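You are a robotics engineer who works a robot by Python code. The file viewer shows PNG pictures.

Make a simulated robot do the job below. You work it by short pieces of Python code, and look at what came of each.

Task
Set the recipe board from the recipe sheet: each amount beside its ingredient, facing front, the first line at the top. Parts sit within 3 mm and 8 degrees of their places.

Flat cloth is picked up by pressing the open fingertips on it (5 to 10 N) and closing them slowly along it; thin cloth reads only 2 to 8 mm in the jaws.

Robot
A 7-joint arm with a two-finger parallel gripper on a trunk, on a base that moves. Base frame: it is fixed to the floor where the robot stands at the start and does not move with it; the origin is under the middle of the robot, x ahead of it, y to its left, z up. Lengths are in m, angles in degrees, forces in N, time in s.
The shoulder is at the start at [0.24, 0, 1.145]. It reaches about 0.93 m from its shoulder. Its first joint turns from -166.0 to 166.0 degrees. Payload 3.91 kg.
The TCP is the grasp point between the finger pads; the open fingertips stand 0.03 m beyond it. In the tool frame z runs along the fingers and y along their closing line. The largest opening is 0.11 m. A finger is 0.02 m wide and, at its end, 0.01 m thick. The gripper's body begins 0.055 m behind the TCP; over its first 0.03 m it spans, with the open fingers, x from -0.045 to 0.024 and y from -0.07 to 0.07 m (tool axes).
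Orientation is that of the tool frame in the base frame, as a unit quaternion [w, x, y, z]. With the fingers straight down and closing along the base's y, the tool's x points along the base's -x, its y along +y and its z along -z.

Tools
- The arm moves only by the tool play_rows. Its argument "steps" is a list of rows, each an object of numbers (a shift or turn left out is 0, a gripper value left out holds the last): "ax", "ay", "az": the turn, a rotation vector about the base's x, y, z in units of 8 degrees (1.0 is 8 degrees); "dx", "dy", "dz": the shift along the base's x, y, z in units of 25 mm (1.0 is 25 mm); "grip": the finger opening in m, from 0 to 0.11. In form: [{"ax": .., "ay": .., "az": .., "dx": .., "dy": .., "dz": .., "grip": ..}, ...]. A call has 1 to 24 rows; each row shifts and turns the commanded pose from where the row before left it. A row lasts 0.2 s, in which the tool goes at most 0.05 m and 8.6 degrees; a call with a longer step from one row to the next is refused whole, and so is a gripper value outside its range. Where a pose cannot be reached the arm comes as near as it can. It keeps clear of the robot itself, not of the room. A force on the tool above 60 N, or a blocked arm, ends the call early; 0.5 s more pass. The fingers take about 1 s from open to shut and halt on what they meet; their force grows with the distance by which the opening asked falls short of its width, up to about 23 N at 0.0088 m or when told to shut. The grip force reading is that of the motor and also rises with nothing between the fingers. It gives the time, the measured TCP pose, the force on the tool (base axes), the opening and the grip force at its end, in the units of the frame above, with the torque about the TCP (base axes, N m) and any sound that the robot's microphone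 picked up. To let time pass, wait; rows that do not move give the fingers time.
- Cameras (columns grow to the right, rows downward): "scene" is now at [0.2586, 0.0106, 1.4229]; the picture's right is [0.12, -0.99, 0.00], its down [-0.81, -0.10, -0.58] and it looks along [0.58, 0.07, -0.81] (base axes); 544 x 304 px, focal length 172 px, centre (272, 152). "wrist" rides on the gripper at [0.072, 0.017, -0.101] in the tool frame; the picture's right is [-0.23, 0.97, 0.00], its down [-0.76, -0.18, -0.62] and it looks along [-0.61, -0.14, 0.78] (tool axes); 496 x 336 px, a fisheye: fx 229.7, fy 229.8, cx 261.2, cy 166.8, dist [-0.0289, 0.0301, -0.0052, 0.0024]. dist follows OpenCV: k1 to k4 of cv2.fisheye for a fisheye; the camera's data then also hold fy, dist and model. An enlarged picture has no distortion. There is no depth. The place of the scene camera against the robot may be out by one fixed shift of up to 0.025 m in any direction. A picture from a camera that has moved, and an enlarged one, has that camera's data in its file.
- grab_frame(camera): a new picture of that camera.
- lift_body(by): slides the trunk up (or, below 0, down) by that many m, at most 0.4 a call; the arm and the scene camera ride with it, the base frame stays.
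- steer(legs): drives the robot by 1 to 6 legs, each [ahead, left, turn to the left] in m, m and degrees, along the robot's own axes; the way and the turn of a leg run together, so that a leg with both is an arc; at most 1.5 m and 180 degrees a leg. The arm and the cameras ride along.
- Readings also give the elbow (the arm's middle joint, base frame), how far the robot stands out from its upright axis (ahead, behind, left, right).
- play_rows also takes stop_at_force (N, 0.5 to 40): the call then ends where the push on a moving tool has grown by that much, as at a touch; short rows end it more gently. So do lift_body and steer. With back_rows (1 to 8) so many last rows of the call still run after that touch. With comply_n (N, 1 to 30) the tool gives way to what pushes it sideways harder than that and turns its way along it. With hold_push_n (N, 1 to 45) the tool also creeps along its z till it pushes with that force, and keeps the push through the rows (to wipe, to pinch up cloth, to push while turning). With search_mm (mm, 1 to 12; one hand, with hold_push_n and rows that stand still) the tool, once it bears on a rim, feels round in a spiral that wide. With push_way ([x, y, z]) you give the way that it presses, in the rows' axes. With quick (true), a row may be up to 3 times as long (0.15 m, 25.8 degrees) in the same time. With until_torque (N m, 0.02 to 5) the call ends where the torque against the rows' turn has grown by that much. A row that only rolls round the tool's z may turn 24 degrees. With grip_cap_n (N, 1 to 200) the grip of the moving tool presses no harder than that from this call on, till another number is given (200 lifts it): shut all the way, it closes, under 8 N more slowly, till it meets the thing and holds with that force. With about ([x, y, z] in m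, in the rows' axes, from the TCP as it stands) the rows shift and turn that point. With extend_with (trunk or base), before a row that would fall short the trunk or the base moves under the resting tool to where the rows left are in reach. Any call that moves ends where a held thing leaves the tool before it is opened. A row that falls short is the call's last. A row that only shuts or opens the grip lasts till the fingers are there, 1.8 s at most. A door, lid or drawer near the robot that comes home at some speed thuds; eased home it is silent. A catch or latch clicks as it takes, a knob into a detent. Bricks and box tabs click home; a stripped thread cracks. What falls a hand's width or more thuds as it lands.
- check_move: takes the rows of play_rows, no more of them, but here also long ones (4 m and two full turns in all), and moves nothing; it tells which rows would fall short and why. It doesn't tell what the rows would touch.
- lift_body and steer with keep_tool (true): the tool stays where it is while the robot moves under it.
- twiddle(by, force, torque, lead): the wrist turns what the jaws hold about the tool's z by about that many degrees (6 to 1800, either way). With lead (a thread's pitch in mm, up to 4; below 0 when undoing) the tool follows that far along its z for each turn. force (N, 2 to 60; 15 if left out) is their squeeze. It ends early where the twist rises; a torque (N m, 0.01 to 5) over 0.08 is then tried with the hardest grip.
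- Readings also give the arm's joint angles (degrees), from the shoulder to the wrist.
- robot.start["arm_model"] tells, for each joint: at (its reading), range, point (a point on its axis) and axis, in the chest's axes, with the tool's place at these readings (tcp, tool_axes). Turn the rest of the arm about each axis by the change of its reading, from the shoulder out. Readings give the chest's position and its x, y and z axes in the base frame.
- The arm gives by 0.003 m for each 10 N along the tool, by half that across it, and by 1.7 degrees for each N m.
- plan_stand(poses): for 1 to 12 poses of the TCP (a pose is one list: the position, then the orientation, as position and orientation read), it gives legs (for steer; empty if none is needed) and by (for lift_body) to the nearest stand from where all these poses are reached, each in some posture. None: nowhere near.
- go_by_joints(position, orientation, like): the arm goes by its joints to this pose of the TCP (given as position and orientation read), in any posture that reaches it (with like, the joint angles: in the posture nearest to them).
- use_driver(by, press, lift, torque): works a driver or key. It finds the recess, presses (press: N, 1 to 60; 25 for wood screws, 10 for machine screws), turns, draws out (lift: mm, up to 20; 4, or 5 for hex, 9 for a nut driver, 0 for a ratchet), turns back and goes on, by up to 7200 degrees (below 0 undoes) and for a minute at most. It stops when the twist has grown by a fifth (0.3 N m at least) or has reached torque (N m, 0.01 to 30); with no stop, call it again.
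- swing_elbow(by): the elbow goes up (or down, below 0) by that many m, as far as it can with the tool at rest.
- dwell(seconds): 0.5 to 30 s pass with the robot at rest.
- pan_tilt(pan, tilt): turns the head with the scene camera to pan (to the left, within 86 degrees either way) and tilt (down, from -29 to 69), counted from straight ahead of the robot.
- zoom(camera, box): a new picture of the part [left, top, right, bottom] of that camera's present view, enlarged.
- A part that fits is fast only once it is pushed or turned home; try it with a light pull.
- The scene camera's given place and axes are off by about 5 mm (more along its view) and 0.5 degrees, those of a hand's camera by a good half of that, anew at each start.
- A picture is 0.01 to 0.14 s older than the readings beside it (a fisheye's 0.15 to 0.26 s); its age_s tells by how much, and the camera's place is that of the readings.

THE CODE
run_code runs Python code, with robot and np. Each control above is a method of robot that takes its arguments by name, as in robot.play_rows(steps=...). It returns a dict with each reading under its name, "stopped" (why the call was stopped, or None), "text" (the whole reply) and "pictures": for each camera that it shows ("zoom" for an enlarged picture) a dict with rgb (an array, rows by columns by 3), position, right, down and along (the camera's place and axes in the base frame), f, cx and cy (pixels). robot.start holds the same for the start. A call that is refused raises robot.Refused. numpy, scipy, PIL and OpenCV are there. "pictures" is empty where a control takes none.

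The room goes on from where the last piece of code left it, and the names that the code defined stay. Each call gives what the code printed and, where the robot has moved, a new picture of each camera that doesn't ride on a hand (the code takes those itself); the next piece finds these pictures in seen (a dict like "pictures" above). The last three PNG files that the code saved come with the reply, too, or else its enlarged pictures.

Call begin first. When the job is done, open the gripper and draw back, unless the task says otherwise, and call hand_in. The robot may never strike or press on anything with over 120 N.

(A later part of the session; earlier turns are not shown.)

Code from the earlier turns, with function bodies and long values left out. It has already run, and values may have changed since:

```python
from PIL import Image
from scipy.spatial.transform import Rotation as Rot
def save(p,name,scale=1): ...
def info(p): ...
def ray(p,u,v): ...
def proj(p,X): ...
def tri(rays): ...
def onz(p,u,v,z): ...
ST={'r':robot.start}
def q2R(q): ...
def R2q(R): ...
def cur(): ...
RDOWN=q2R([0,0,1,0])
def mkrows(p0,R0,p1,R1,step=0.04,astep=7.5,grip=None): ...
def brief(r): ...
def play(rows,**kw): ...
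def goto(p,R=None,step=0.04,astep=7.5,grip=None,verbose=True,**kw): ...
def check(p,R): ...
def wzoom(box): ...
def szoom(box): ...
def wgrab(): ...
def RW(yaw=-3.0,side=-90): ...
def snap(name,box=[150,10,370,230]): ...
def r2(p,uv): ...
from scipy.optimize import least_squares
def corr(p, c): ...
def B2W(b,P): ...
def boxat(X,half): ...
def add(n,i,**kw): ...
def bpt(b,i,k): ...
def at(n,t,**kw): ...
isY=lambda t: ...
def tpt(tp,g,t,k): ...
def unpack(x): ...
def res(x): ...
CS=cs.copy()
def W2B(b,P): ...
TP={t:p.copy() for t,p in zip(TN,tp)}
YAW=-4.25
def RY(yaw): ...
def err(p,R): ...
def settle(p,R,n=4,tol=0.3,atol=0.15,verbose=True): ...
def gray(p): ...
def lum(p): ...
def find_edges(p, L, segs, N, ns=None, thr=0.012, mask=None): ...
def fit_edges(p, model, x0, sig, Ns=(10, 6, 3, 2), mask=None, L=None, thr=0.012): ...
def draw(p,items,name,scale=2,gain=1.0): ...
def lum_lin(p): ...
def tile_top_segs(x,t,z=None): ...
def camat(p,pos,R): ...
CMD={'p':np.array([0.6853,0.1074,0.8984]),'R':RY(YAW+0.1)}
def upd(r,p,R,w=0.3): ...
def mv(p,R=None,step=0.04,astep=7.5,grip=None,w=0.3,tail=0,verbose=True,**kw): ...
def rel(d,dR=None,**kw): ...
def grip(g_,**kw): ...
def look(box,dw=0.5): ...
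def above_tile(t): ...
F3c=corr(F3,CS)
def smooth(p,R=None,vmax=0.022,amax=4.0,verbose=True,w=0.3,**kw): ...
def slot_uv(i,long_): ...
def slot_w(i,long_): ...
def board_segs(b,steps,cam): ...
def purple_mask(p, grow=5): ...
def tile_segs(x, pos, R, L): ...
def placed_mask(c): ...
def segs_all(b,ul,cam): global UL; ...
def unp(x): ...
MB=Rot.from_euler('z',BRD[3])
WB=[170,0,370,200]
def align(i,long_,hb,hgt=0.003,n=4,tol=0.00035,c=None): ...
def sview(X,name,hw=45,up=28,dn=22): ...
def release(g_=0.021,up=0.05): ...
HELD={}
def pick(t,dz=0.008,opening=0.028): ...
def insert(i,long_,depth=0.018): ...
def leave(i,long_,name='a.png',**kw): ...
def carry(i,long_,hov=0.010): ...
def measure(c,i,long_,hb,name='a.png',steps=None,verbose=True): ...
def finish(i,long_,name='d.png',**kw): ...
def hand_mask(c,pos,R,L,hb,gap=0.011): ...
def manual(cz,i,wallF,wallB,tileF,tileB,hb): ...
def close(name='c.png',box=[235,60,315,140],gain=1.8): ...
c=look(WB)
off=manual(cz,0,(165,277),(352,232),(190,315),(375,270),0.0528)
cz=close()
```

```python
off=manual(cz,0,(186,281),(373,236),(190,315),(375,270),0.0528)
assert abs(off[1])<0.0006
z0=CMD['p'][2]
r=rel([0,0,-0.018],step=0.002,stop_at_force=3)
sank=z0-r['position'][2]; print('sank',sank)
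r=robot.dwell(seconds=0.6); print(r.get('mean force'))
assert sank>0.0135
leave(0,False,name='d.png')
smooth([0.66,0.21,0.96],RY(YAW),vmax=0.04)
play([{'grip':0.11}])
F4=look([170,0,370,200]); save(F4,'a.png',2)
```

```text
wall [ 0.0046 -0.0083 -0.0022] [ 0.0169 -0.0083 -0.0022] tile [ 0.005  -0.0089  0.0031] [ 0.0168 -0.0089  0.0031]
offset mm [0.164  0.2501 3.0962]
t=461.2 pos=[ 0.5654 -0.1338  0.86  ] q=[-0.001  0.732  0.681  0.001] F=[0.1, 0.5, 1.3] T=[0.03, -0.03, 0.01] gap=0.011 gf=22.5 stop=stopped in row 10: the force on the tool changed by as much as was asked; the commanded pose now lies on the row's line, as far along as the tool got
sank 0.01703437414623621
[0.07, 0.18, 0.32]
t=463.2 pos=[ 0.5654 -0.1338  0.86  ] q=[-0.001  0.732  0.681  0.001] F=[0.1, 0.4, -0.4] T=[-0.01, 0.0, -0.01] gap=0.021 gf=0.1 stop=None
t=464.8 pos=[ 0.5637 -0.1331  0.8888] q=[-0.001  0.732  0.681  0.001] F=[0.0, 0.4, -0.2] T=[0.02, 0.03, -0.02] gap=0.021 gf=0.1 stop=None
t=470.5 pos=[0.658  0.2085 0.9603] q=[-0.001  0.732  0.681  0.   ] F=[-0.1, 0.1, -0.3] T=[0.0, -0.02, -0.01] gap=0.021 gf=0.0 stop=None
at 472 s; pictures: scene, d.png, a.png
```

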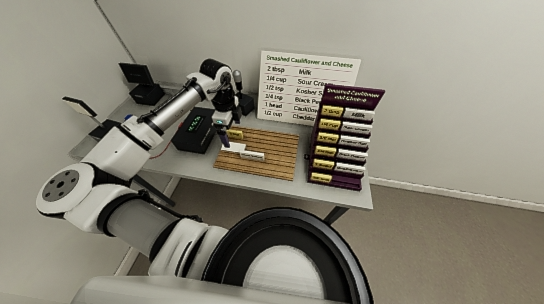

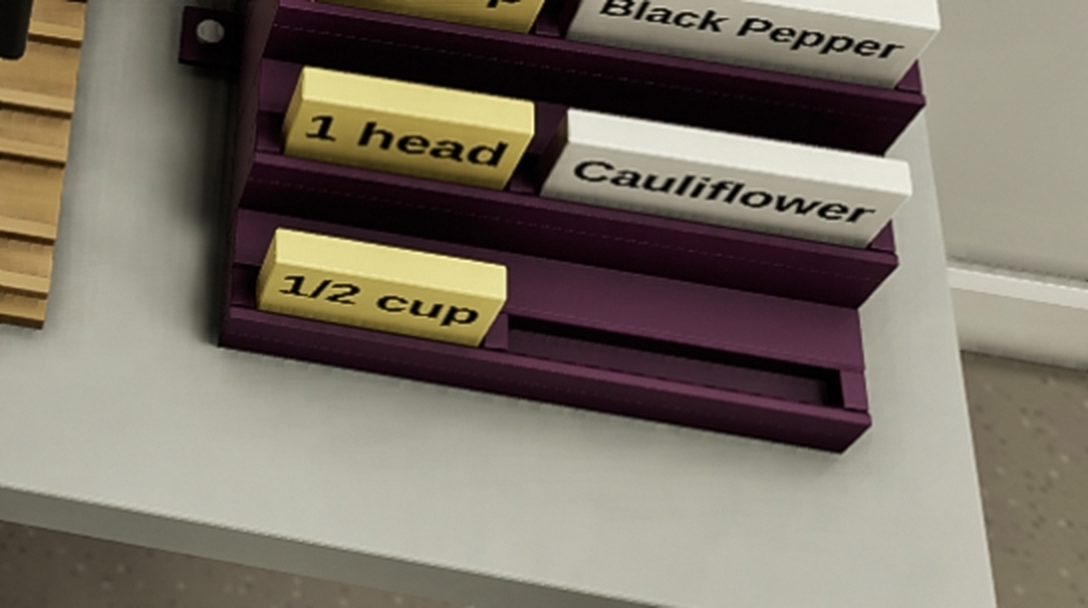

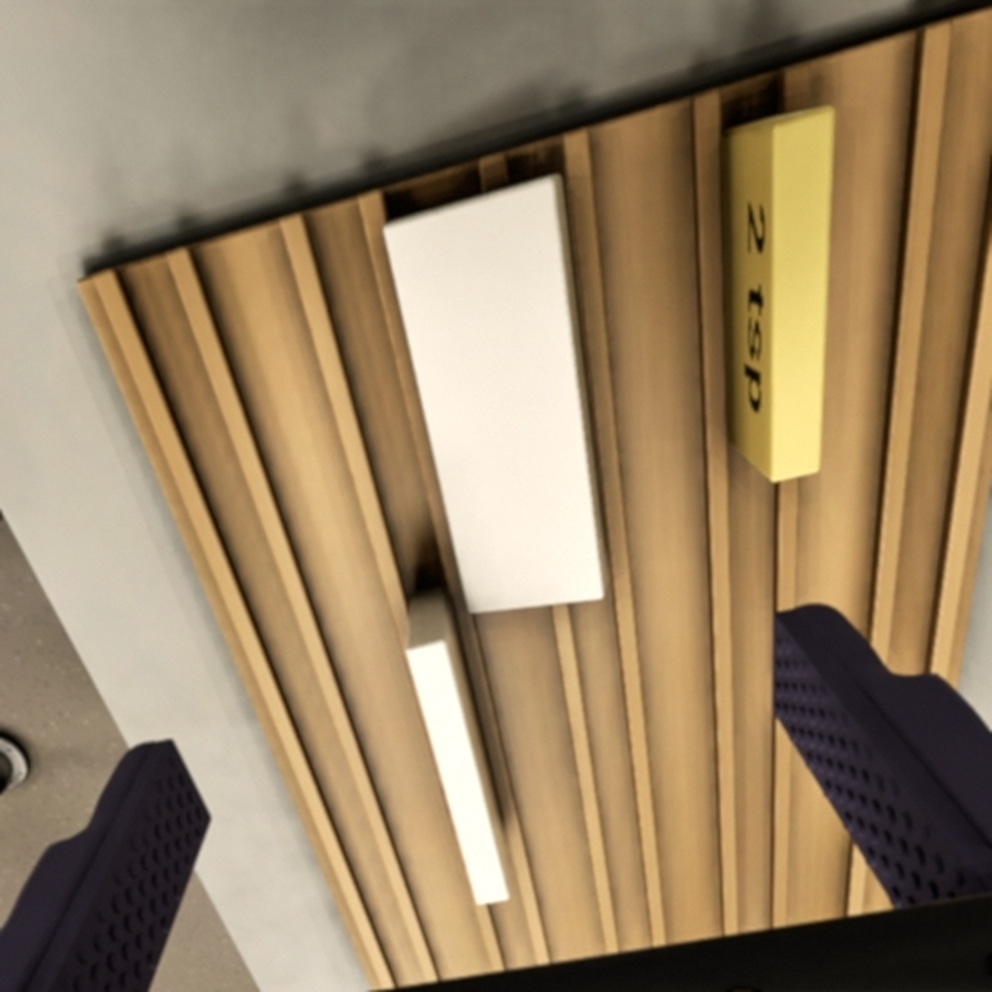

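```python
MR=Rot.from_euler('z',YAW,degrees=True); OR=np.array([0.6959,0.229,0])
def K2W(P): return OR+MR.apply(P)
def W2K(P): return MR.inv().apply(np.array(P)-OR)
def RP(th): return MR*Rot.from_euler('y',-th,degrees=True)*RDOWN
smooth([0.66,0.22,0.96],RP(0),amax=8,verbose=False)
smooth(K2W([-0.005,0,0.93]),RP(0),verbose=False)
F5=look([150,0,390,200]); save(F5,'a.png',2)
for nm,P in [('CC',[TP['Cream Cheese'][0],TP['Cream Cheese'][1],0]),('2tsp',[TP['2 tsp'][0],TP['2 tsp'][1],0])]: print(nm,W2K(P))
for nm,uv,z in [('r0F',(95,275),0.8115),('r0F2',(116,269),0.8115),('r0B',(167,254),0.8115),('r0B2',(187,248),0.8115),('r1F',(280,221),0.8115),('r1F2',(300,215),0.8115),('r1B',(358,198),0.8115),('r1B2',(380,192),0.8115),('r2F',(479,162),0.8115),('r2F2',(502,156),0.8115),('r2B',(564,137),0.8115),('r2B2',(586,131),0.8115),('r3F',(694,99),0.8115),('r3F2',(720,92),0.8115)]:
    print(nm,W2K(onz(F4,uv[0]/2,uv[1]/2,z)))
def chk(seq):
    p,R=CMD['p'],CMD['R']; rows=[]
    for p1,R1 in seq: rows+=mkrows(p,R,p1,R1,0.15,25); p,R=np.array(p1),R1
    return len(rows),robot.check_move(steps=rows)['text']
print(chk([(K2W([-0.025,0,0.835]),RP(0)),(K2W([-0.025,0,0.89]),RP(0)),(K2W([0.03,-0.2,0.88]),RP(-17)),(K2W([0.03,-0.2,0.838]),RP(-17)),(K2W([0.0,-0.2,0.89]),RP(45)),(K2W([0.0,-0.2,0.833]),RP(45)),(K2W([-0.03,-0.2,0.88]),RP(45)),(K2W([-0.08,-0.2,0.88]),RP(-45)),(K2W([-0.085,-0.2,0.845]),RP(-45))]))
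```

```text
CC [-0.0498 -0.0918  0.    ]
2tsp [0.05   0.0153 0.    ]
r0F [-0.1109  0.0596  0.8115]
r0F2 [-0.1052  0.0596  0.8115]
r0B [-0.0914  0.0595  0.8115]
r0B2 [-0.0861  0.0595  0.8115]
r1F [-0.0618  0.0594  0.8115]
r1F2 [-0.0567  0.0594  0.8115]
r1B [-0.042   0.0593  0.8115]
r1B2 [-0.0366  0.0592  0.8115]
r2F [-0.0124  0.0592  0.8115]
r2F2 [-0.0069  0.0591  0.8115]
r2B [0.0077 0.0592 0.8115]
r2B2 [0.0128 0.0591 0.8115]
r3F [0.0374 0.059  0.8115]
r3F2 [0.0432 0.0589 0.8115]
(15, 'every row is in reach')
at 478 s; pictures: scene, a.png
```

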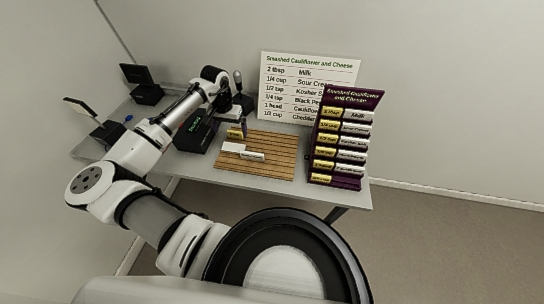

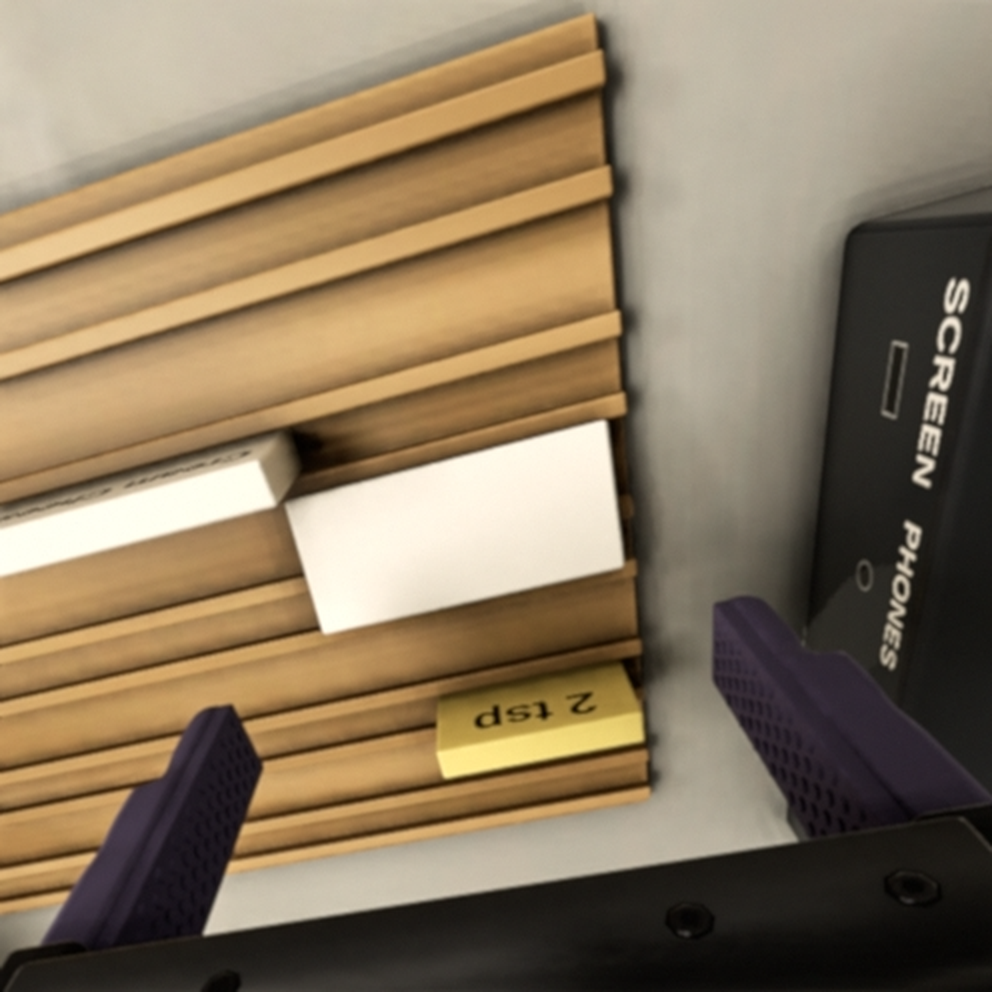

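```python
C={}
for k,a,b_ in [('FL',(384,228),(607,420)),('BL',(555,175),(623,567)),('BR',(603,598),(324,634)),('FR',(470,612),(285,504))]:
    X,e=tri([r2(F4,a),r2(F5,b_)]); C[k]=W2K(X); print(k,C[k],e)
print(np.linalg.norm(C['FL']-C['BL']),np.linalg.norm(C['FR']-C['BR']),np.linalg.norm(C['FL']-C['FR']))
for nm,uv in [('r1B',(625,393)),('r1B2',(627,414)),('r2F',(632,495)),('r2F',(301,576))]: print(nm,W2K(onz(F5,uv[0]/2,uv[1]/2,0.8115)))
print('recorder top front corner',W2K(tri([r2(F5,(850,232)),r2(F3c,(108,385))])[0]))
smooth(K2W([-0.0245,0.001,0.885]),RP(0),vmax=0.01,verbose=False)
F6=look([150,0,390,200]); save(F6,'a.png',2)
sview(K2W([-0.0245,0,0.83]),'b.png');
```

```text
FL [-0.0374  0.0519  0.8099] [0.0003863167818343168, 0.0003863167818343164]
BL [0.0044 0.0522 0.8193] [0.0008902243058845012, 0.0008902243058842905]
BR [ 0.0034 -0.0499  0.8218] [0.0009102070155625673, 0.0009102070155625881]
FR [-0.0372 -0.0501  0.81  ] [0.001091071408253172, 0.001091071408253235]
0.0428220166359275 0.04227163540227225 0.10203528411131531
r1B [-0.0434  0.057   0.8115]
r1B2 [-0.0378  0.0572  0.8115]
r2F [-0.0145  0.0572  0.8115]
r2F [-0.0138 -0.0542  0.8115]
recorder top front corner [-0.0754  0.091   0.8873]
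at 480 s; pictures: scene, a.png, b.png
```

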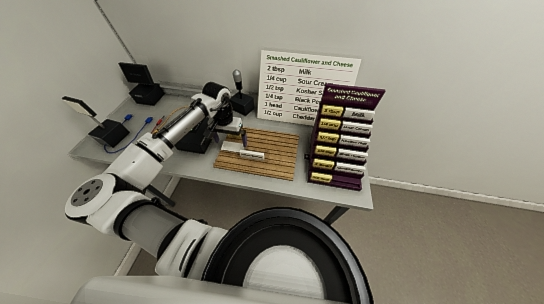

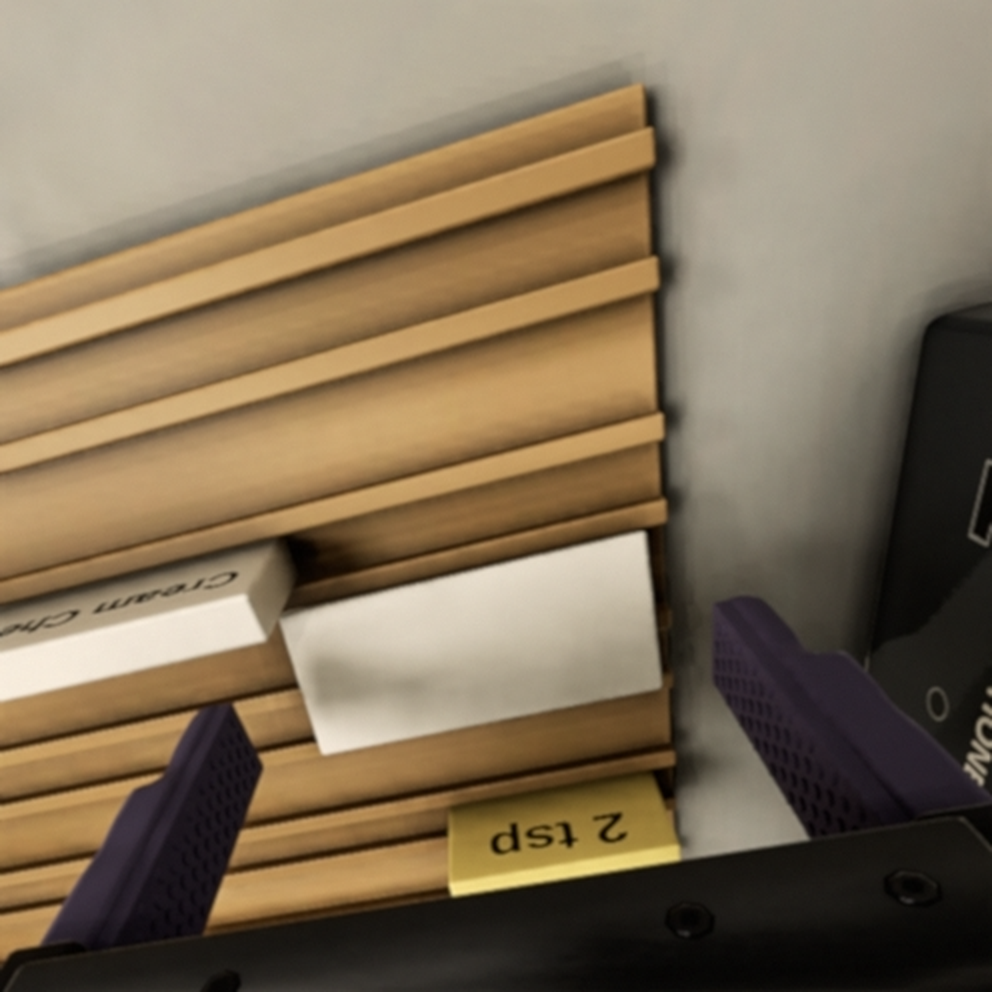

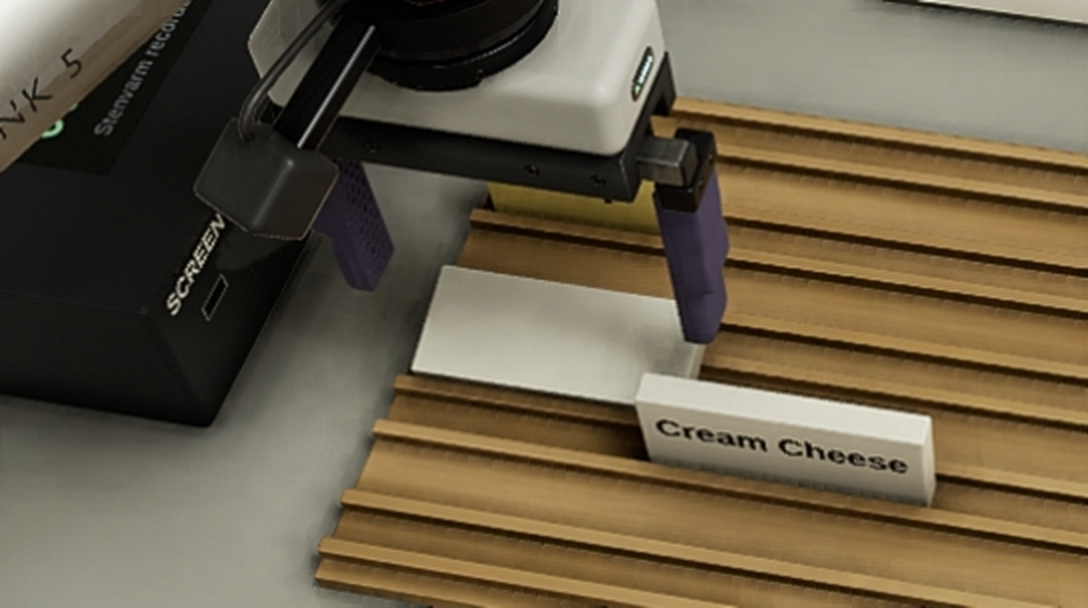

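```python
sz=sview(K2W([-0.0245,0,0.83]),'b.png'); szc=corr(sz,CS)
print('recorder bottom corner',W2K(onz(szc,105,212.5,0.797)),'top',W2K(tri([r2(F6,(928,324)),r2(F5,(850,232)),r2(szc,(145,312))])[0]))
for nm,uv in [('r1B',(666,498)),('r1B2',(667,522)),('r2F',(669,607))]: print(nm,W2K(onz(F6,uv[0]/2,uv[1]/2,0.8115)))
for nm,uv,z in [('FL',(646,531),0.8152),('BL',(661,689),0.8275),('BR',(323,755),0.8275),('FR',(279,614),0.8152),('CC top BL',(266,641),0.8483)]: print(nm,W2K(onz(F6,uv[0]/2,uv[1]/2,z)))
print(W2K(CMD['p']),W2K(ST['r']['position']))
r=mv(K2W([-0.0250,0.0005,0.856]),step=0.006,stop_at_force=3,w=0)
F7=look([150,0,390,200])
segs=[]
for s_ in (1,-1):
    cs_=[CMD['p']+CMD['R'].apply([x,s_*y,CMD['p'][2]-0.8115]) for x,y in ((0.01,0.055),(0.01,0.065),(-0.01,0.065),(-0.01,0.055))]
    segs+=[(cs_[k],cs_[(k+1)%4],None) for k in range(4)]
draw(F7,[(F7,segs,None,(0,200,0))],'a.png')
sview(K2W([-0.0245,0,0.83]),'b.png');
```

```text
recorder bottom corner [-0.0608  0.1242  0.797 ] top [-0.0796  0.0865  0.8883]
r1B [-0.0448  0.0577  0.8115]
r1B2 [-0.0387  0.0578  0.8115]
r2F [-0.015   0.0576  0.8115]
FL [-0.039   0.0516  0.8152]
BL [0.0009 0.0509 0.8275]
BR [ 0.0008 -0.0482  0.8275]
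FR [-0.0394 -0.0485  0.8152]
CC top BL [-0.0461 -0.042   0.8483]
[-0.024   0.0012  0.8848] [-0.0227  0.0016  0.8845]
t=481.9 pos=[0.6721 0.2301 0.8564] q=[0.    0.038 0.999 0.001] F=[0.1, 0.2, 0.9] T=[0.0, 0.01, -0.01] gap=0.1096 gf=0.1 stop=None
at 482 s; pictures: scene, a.png, b.png
```

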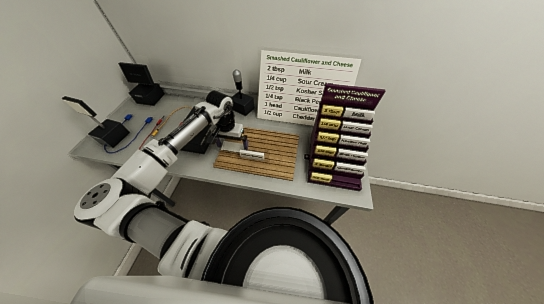

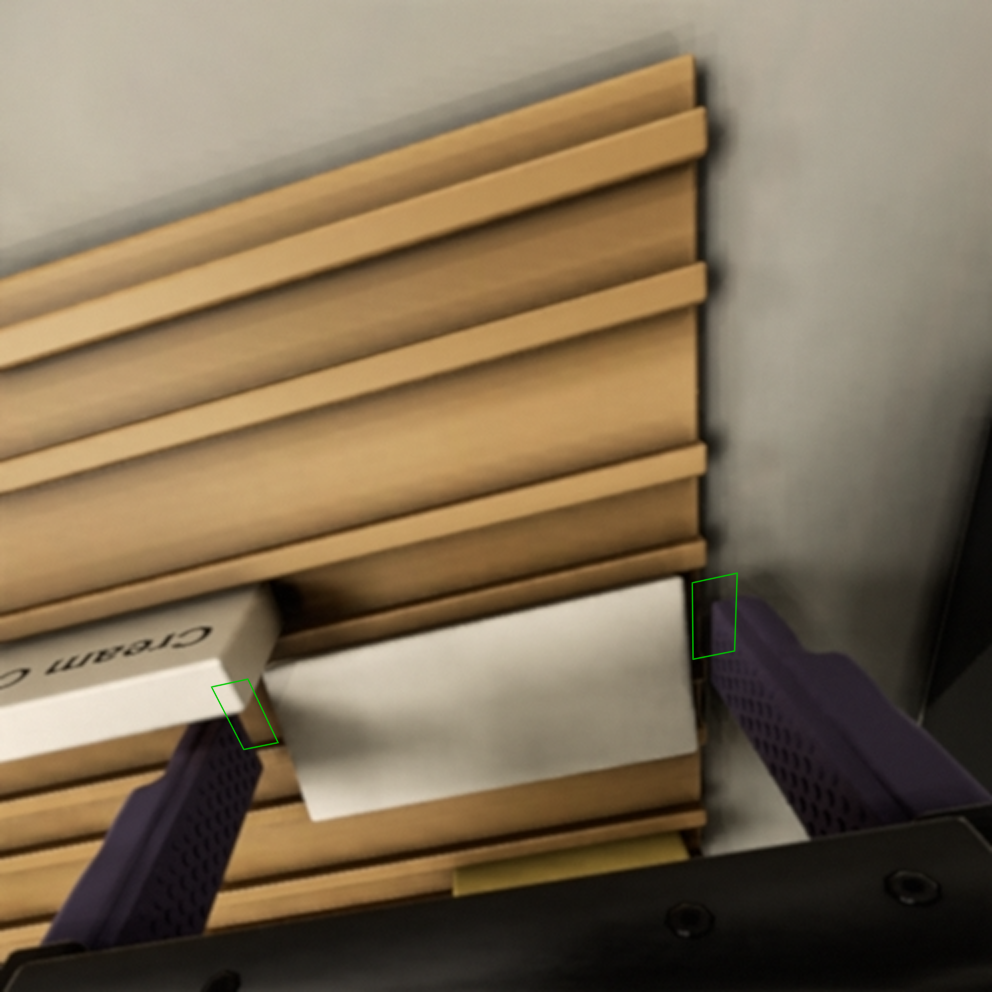

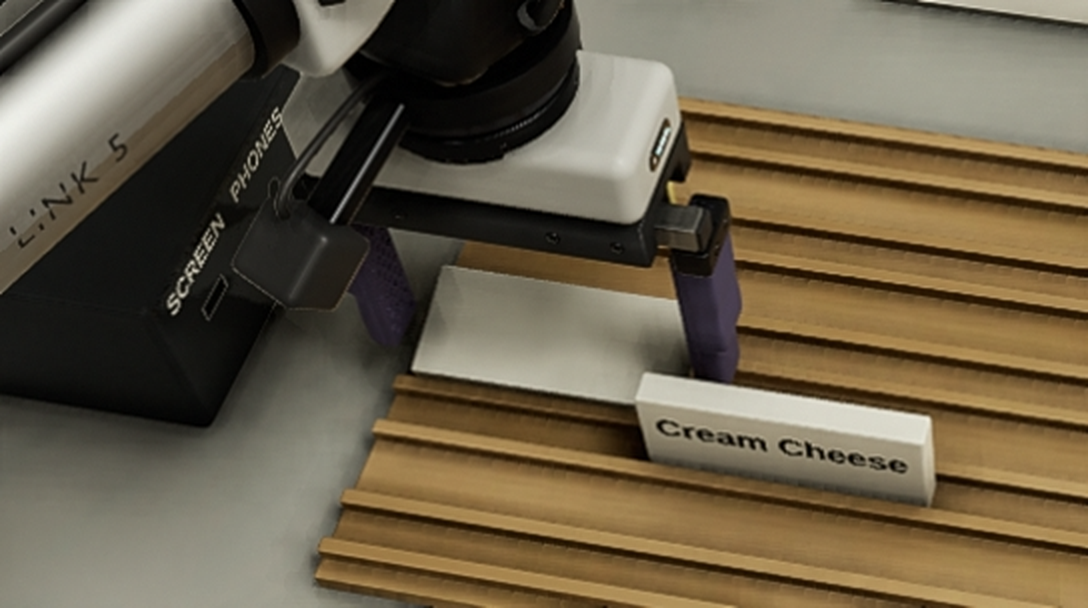

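```python
r=mv(K2W([-0.0256,0.001,0.8355]),step=0.003,stop_at_force=3,w=0)
F8=look([150,0,390,200]); print(ST['r'].get('mean force')); save(F8,'a.png',2)
if not r['stopped'] or r['position'][2]<0.838:
    r=play([{'grip':0.104}]+[{'dx':0.0}]*2); print(brief(r))
    r=grip(0.085)
    F9=look([150,0,390,200]); print(brief(ST['r']),ST['r'].get('mean force')); save(F9,'c.png',2)
sview(K2W([-0.0245,0,0.83]),'b.png');
```

```text
t=484.6 pos=[0.6706 0.2317 0.8386] q=[0.    0.038 0.999 0.001] F=[0.0, -0.1, 0.4] T=[-0.01, -0.02, 0.03] gap=0.1096 gf=0.1 stop=stopped in row 7: the force on the tool changed by as much as was asked; the commanded pose now lies on the row's line, as far along as the tool got
[-0.21, -0.01, -0.3]
at 485 s; pictures: scene, a.png, b.png
```

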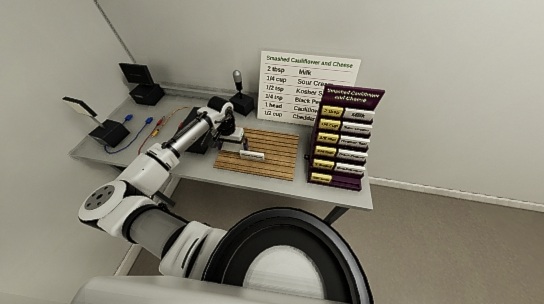

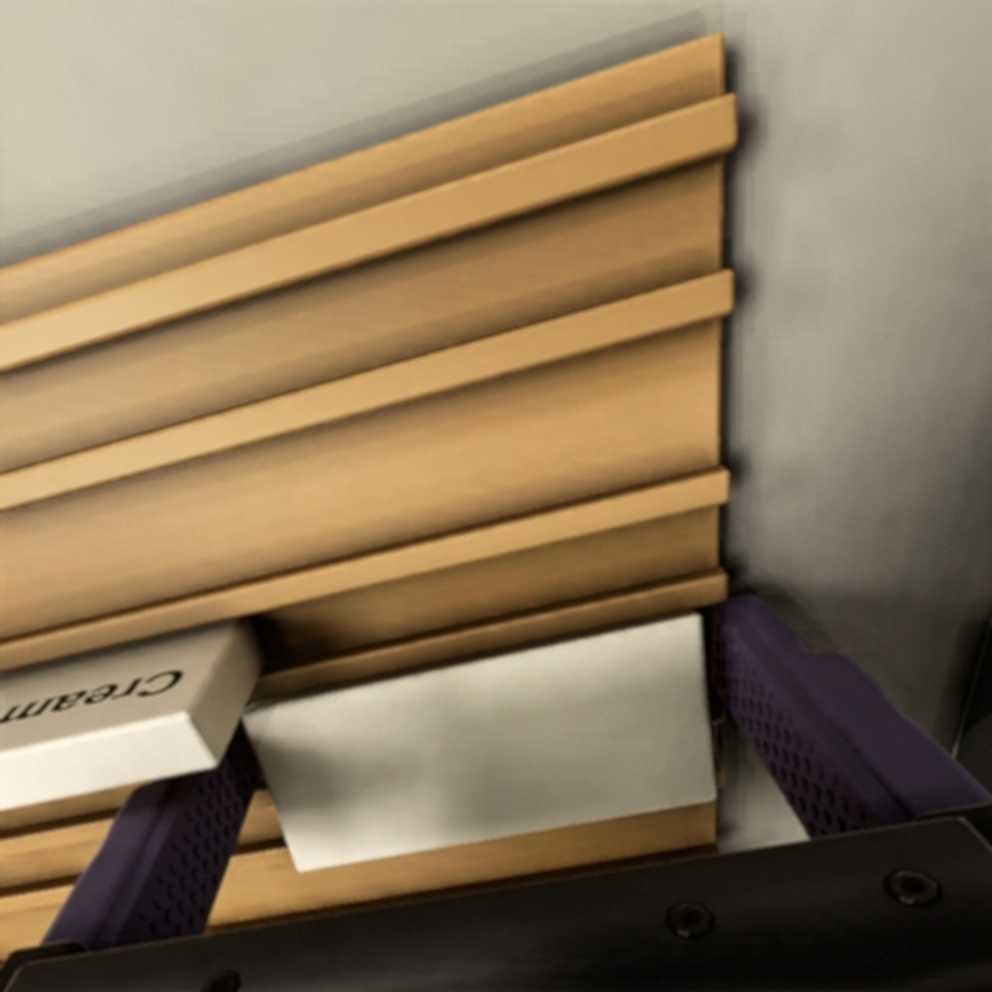

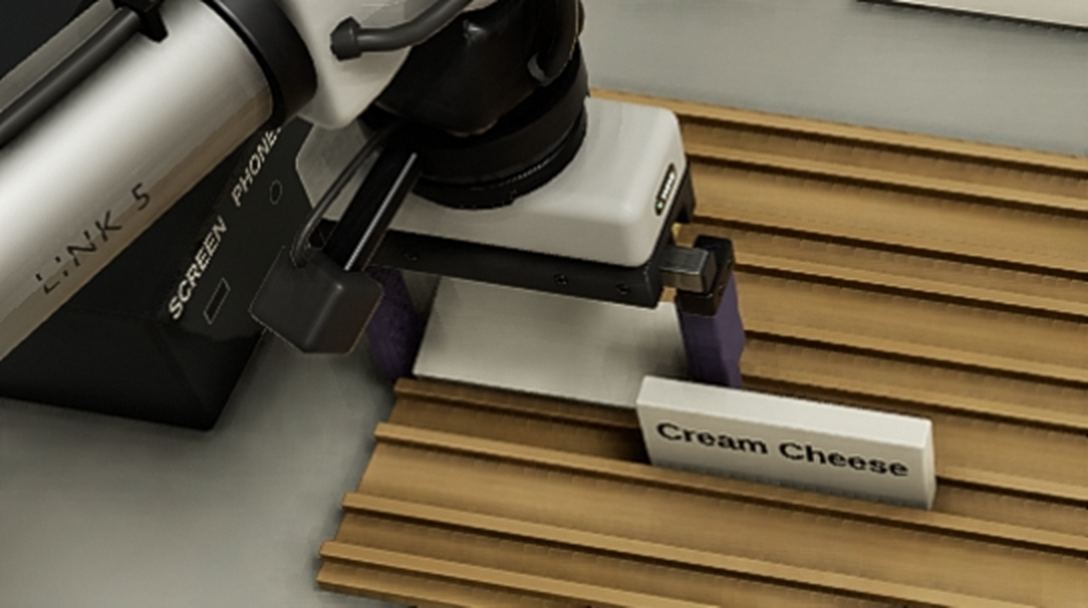

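```python
for k in range(4):
    r=rel([0,0,-0.001],step=0.001,tail=4,verbose=False)
    print(r['position'],r.get('mean force'),r['ft_torque'])
    if r['mean force'][2]>1.0: break
F8=look([150,0,390,200]); save(F8,'a.png',2)
```

```text
[0.6706, 0.2319, 0.8385] [0.16, 0.37, 2.27] [-0.09, -0.01, 0.01]
at 487 s; pictures: scene, a.png
```

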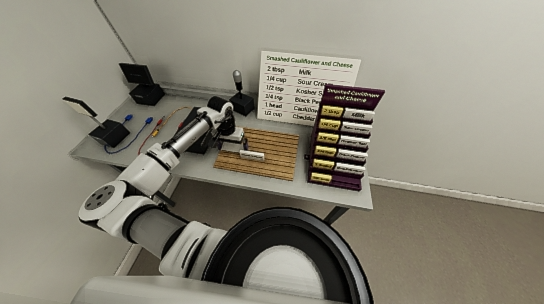

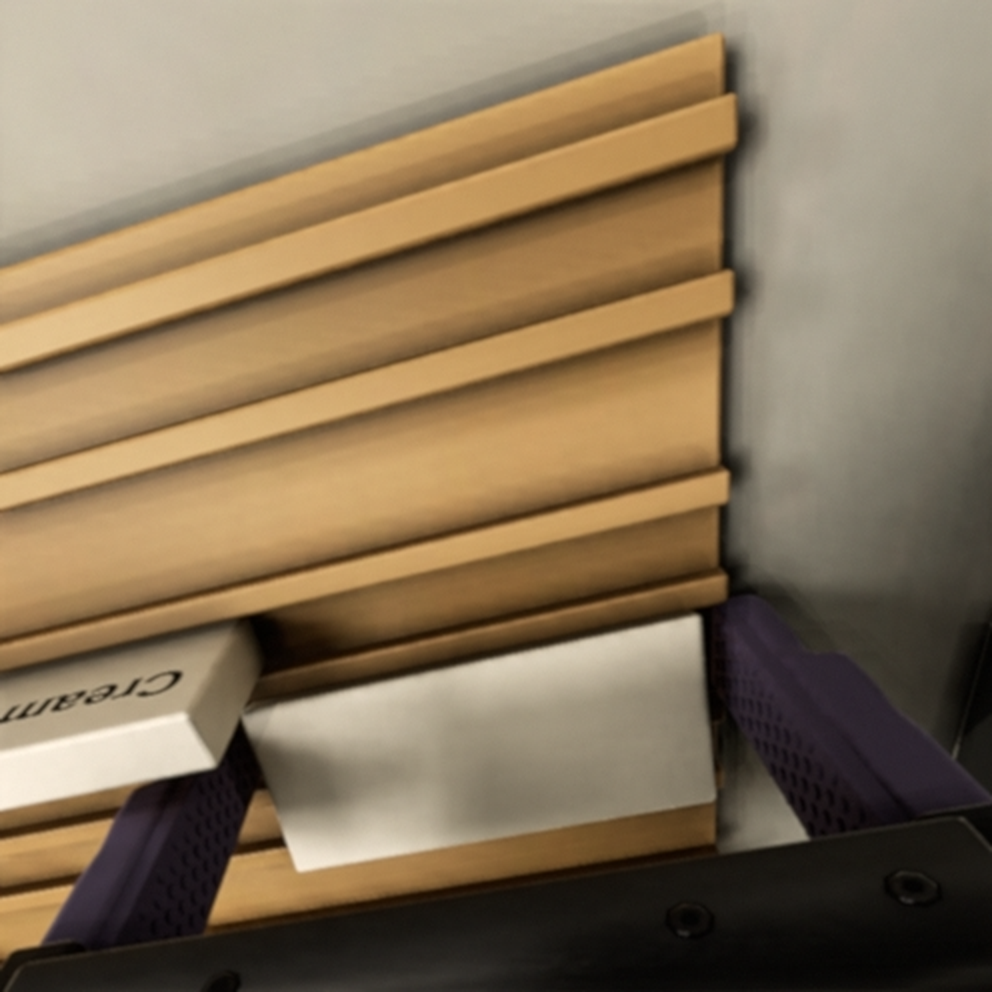

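```python
r=rel([0,0,-0.0+0.0015],step=0.001,tail=3); print(r.get('mean force'))
r=play([{'grip':0.104}]+[{'dx':0.0}]*2); print(brief(r))
r=grip(0.085)
F9=look([150,0,390,200]); print(brief(ST['r']),ST['r'].get('mean force')); save(F9,'a.png',2)
assert 0.095<ST['r']['finger_gap']<0.103
GP1=CMD['p'].copy(); print(W2K(GP1),W2K(ST['r']['position']))
r=rel(MR.apply([0.0005,0,0.004]),step=0.001,tail=2)
F10=look([150,0,390,200],dw=2); print(brief(ST['r']),ST['r'].get('mean force')); save(F10,'b.png',2)
```

```text
t=488.0 pos=[0.6713 0.2325 0.8386] q=[0.    0.038 0.999 0.001] F=[0.8, 0.3, 0.3] T=[-0.03, -0.02, -0.01] gap=0.1096 gf=0.2 stop=None
[0.16, -0.5, 0.53]
t=489.2 pos=[0.6713 0.2326 0.8386] q=[0.    0.038 0.999 0.001] F=[0.2, -0.5, 0.3] T=[0.01, -0.01, 0.0] gap=0.1035 gf=0.0 stop=None
t=490.0 pos=[0.6713 0.2326 0.8386] q=[0.    0.038 0.999 0.001] F=[0.6, 0.2, -0.4] T=[0.0, 0.01, -0.02] gap=0.0989 gf=22.8 stop=None
t=490.5 pos=[0.6713 0.2326 0.8386] q=[0.    0.038 0.999 0.001] F=[-0.3, -0.4, -0.1] T=[0.02, 0.0, -0.01] gap=0.0991 gf=23.3 stop=None [-0.45, -0.29, -0.06]
[-0.0254  0.0008  0.8391] [-0.0248  0.0018  0.8386]
t=492.0 pos=[0.6703 0.2324 0.8422] q=[0.    0.038 0.999 0.001] F=[0.1, 0.3, -0.2] T=[0.0, 0.03, 0.03] gap=0.0991 gf=22.9 stop=None
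t=494.0 pos=[0.6702 0.2323 0.8421] q=[0.    0.038 0.999 0.001] F=[0.2, 0.5, -0.8] T=[0.0, -0.05, -0.01] gap=0.0991 gf=23.6 stop=None [0.09, 0.08, -0.59]
at 494 s; pictures: scene, a.png, b.png
```

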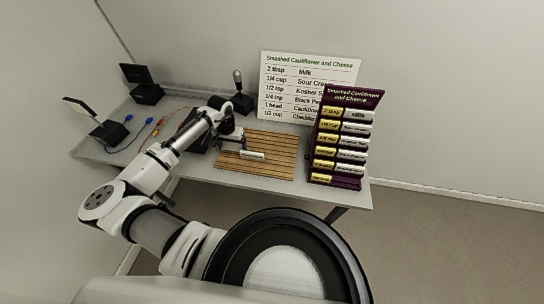

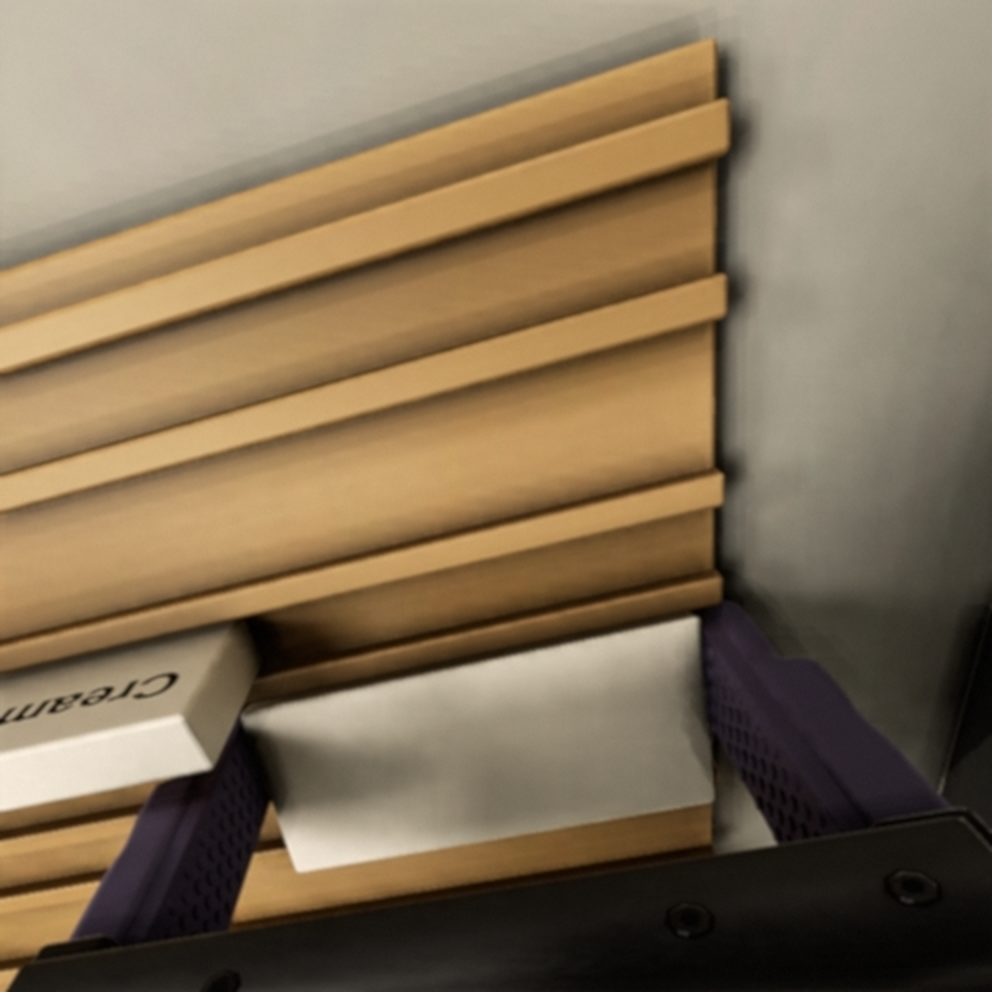

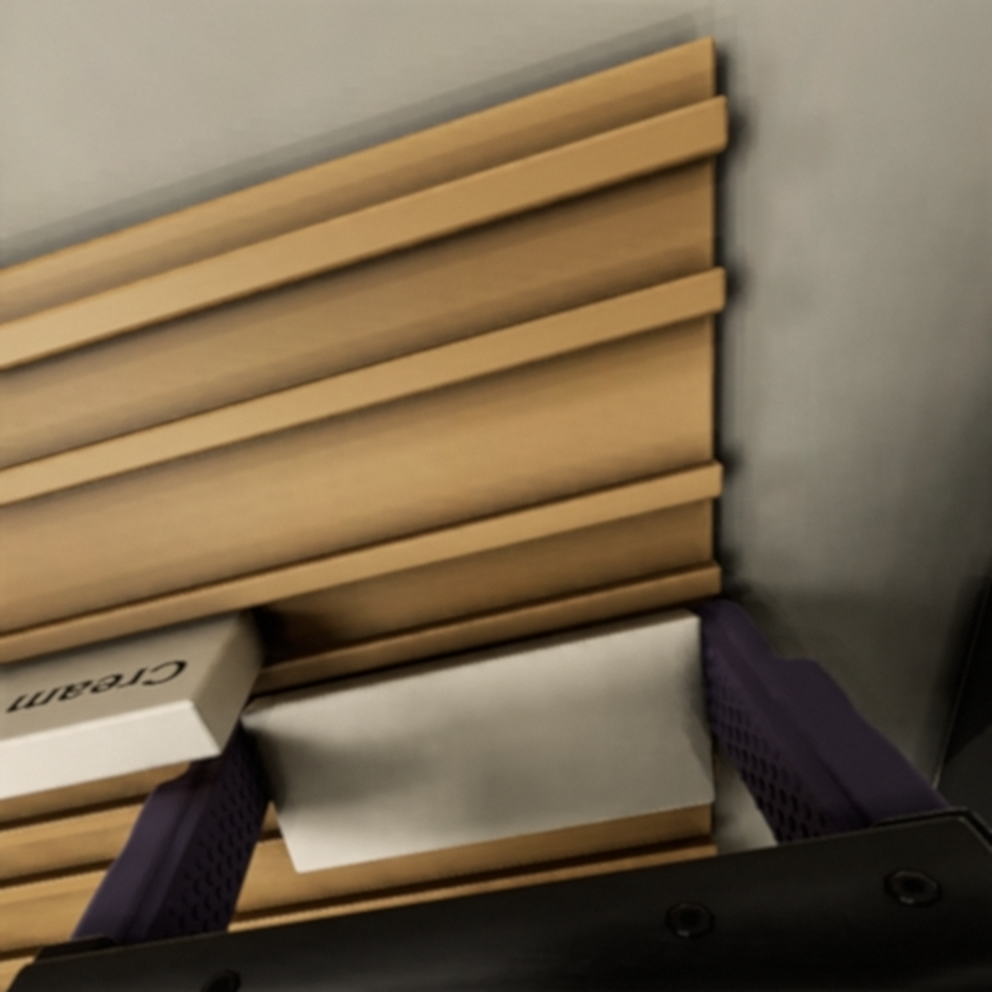

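```python
def inhand(c,corners,H=None,x0=None):
    # upper (blank) face corners FL,BL,BR,FR -> centre and pitch in rack axes, relative to TCP
    pos=CMD['p']
    def pts(x):
        Rl=MR*Rot.from_euler('yxz',[-x[3],x[4],x[5]]); h=x[6]
        return pos+MR.apply(x[:3])+Rl.apply([[-h/2,0.05,0],[h/2,0.05,0],[h/2,-0.05,0],[-h/2,-0.05,0]])
    def rs(x): return np.r_[((proj(c,pts(x))-np.array(corners)/2)/0.7).ravel(),x[4]/0.01,x[5]/0.01,(x[6]-0.042)/0.0005]
    s=least_squares(rs,x0 if x0 is not None else [0.006,0,-0.017,0.28,0,0,0.042],x_scale=0.001); return s.x,s.fun
x,f=inhand(F10,[(698,617),(713,803),(298,873),(242,717)]); print(x,np.degrees(x[3]),f)
r=smooth(K2W([-0.023,0.001,0.853]),vmax=0.003,verbose=False); assert not r['stopped']
r=smooth(K2W([-0.003,0.001,0.856]),vmax=0.006,verbose=False); assert not r['stopped']
r=smooth(K2W([-0.003,-0.20,0.856]),vmax=0.014); assert not r['stopped']
F11=look([150,0,390,200]); save(F11,'a.png',2)
sview(K2W([0,-0.2,0.83]),'b.png');
```

```text
[ 0.0079  0.     -0.0166  0.2649  0.0016  0.0048  0.0419] 15.17956328258013 [-0.1645  0.9209  0.2202 -0.6616  0.5662  0.7422 -0.5487 -1.035   0.1615
  0.4771 -0.2566]
t=501.4 pos=[0.6787 0.0293 0.8557] q=[0.    0.038 0.999 0.001] F=[0.3, -0.1, -0.8] T=[0.04, 0.02, 0.02] gap=0.0991 gf=22.9 stop=None
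at 502 s; pictures: scene, a.png, b.png
```

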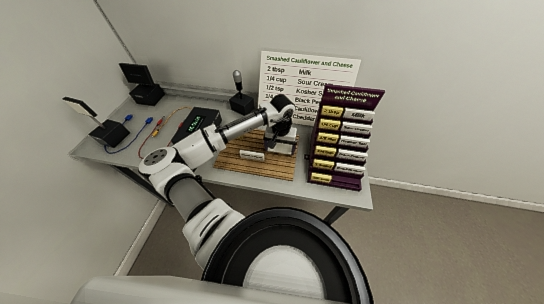

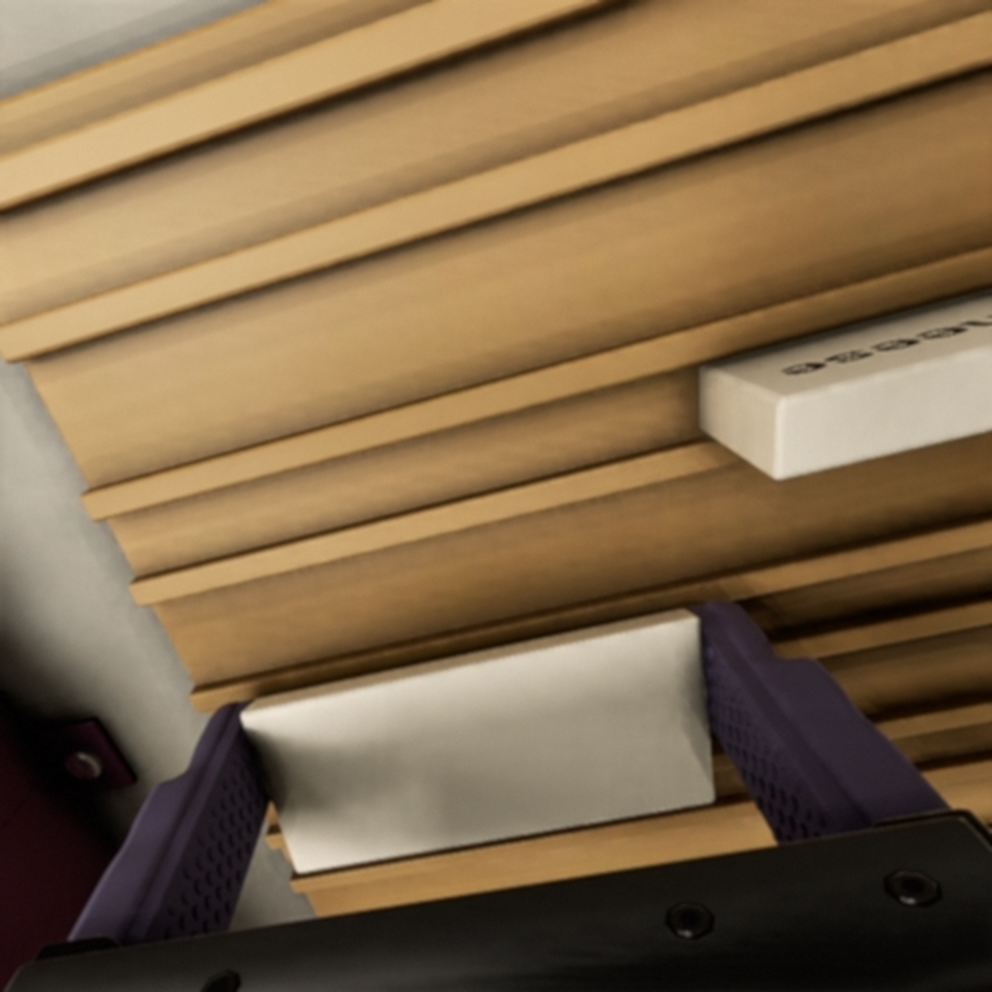

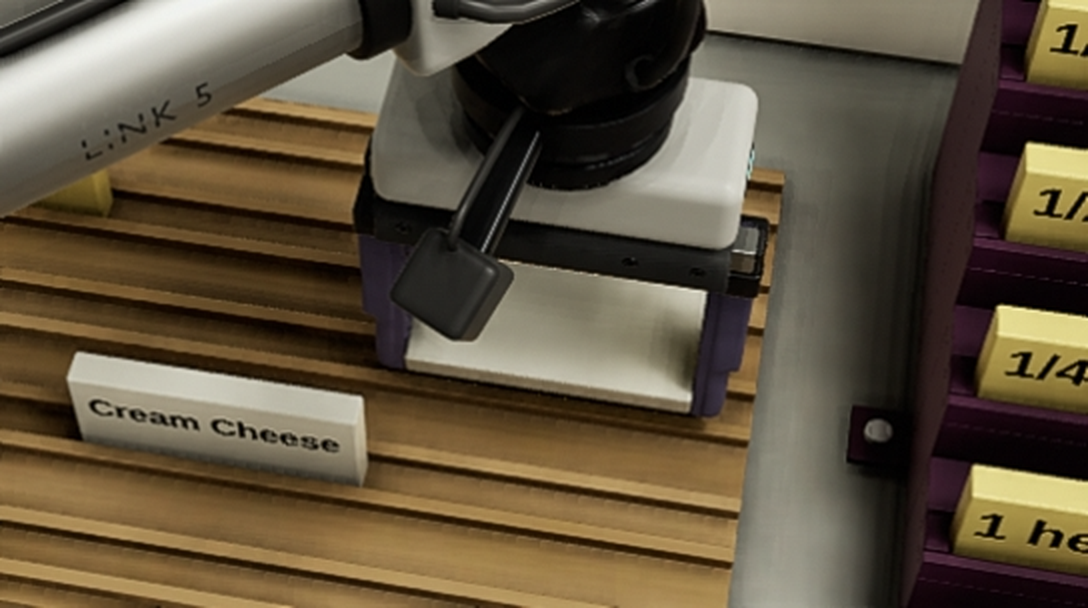

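```python
r=smooth(K2W([0.0236,-0.20,0.855]),RP(-15.2),vmax=0.006,amax=2.5); assert not r['stopped']
F12=look([150,0,390,200]); 
segs=[(K2W([a,-0.27,0.8115]),K2W([a,-0.10,0.8115]),None) for a in (-0.0125,-0.0072,0.0072,0.0125,0.0375,0.043)]
draw(F12,[(F12,segs,None,(0,200,0))],'a.png')
r=mv(K2W([0.0236,-0.20,0.839]),step=0.002,stop_at_force=2.5,w=0)
r=robot.dwell(seconds=0.8); print(r.get('mean force'),r['ft_torque'],W2K(r['position']))
F13=look([150,0,390,200]); save(F13,'c.png',2)
sview(K2W([0.02,-0.2,0.83]),'b.png');
```

```text
t=504.3 pos=[0.7031 0.029  0.8542] q=[-0.13   0.039  0.991  0.005] F=[-0.1, 0.2, 0.2] T=[-0.05, 0.06, 0.01] gap=0.0991 gf=23.2 stop=None
t=507.0 pos=[0.7061 0.0267 0.8417] q=[-0.133  0.038  0.99   0.004] F=[0.2, -0.5, 0.7] T=[0.02, 0.0, -0.06] gap=0.0991 gf=22.7 stop=stopped in row 8: the force on the tool changed by as much as was asked; the commanded pose now lies on the row's line, as far along as the tool got
[0.34, -0.55, 0.09] [0.03, -0.01, -0.04] [ 0.0252 -0.2009  0.8417]
at 508 s; pictures: scene, a.png, c.png, b.png
```

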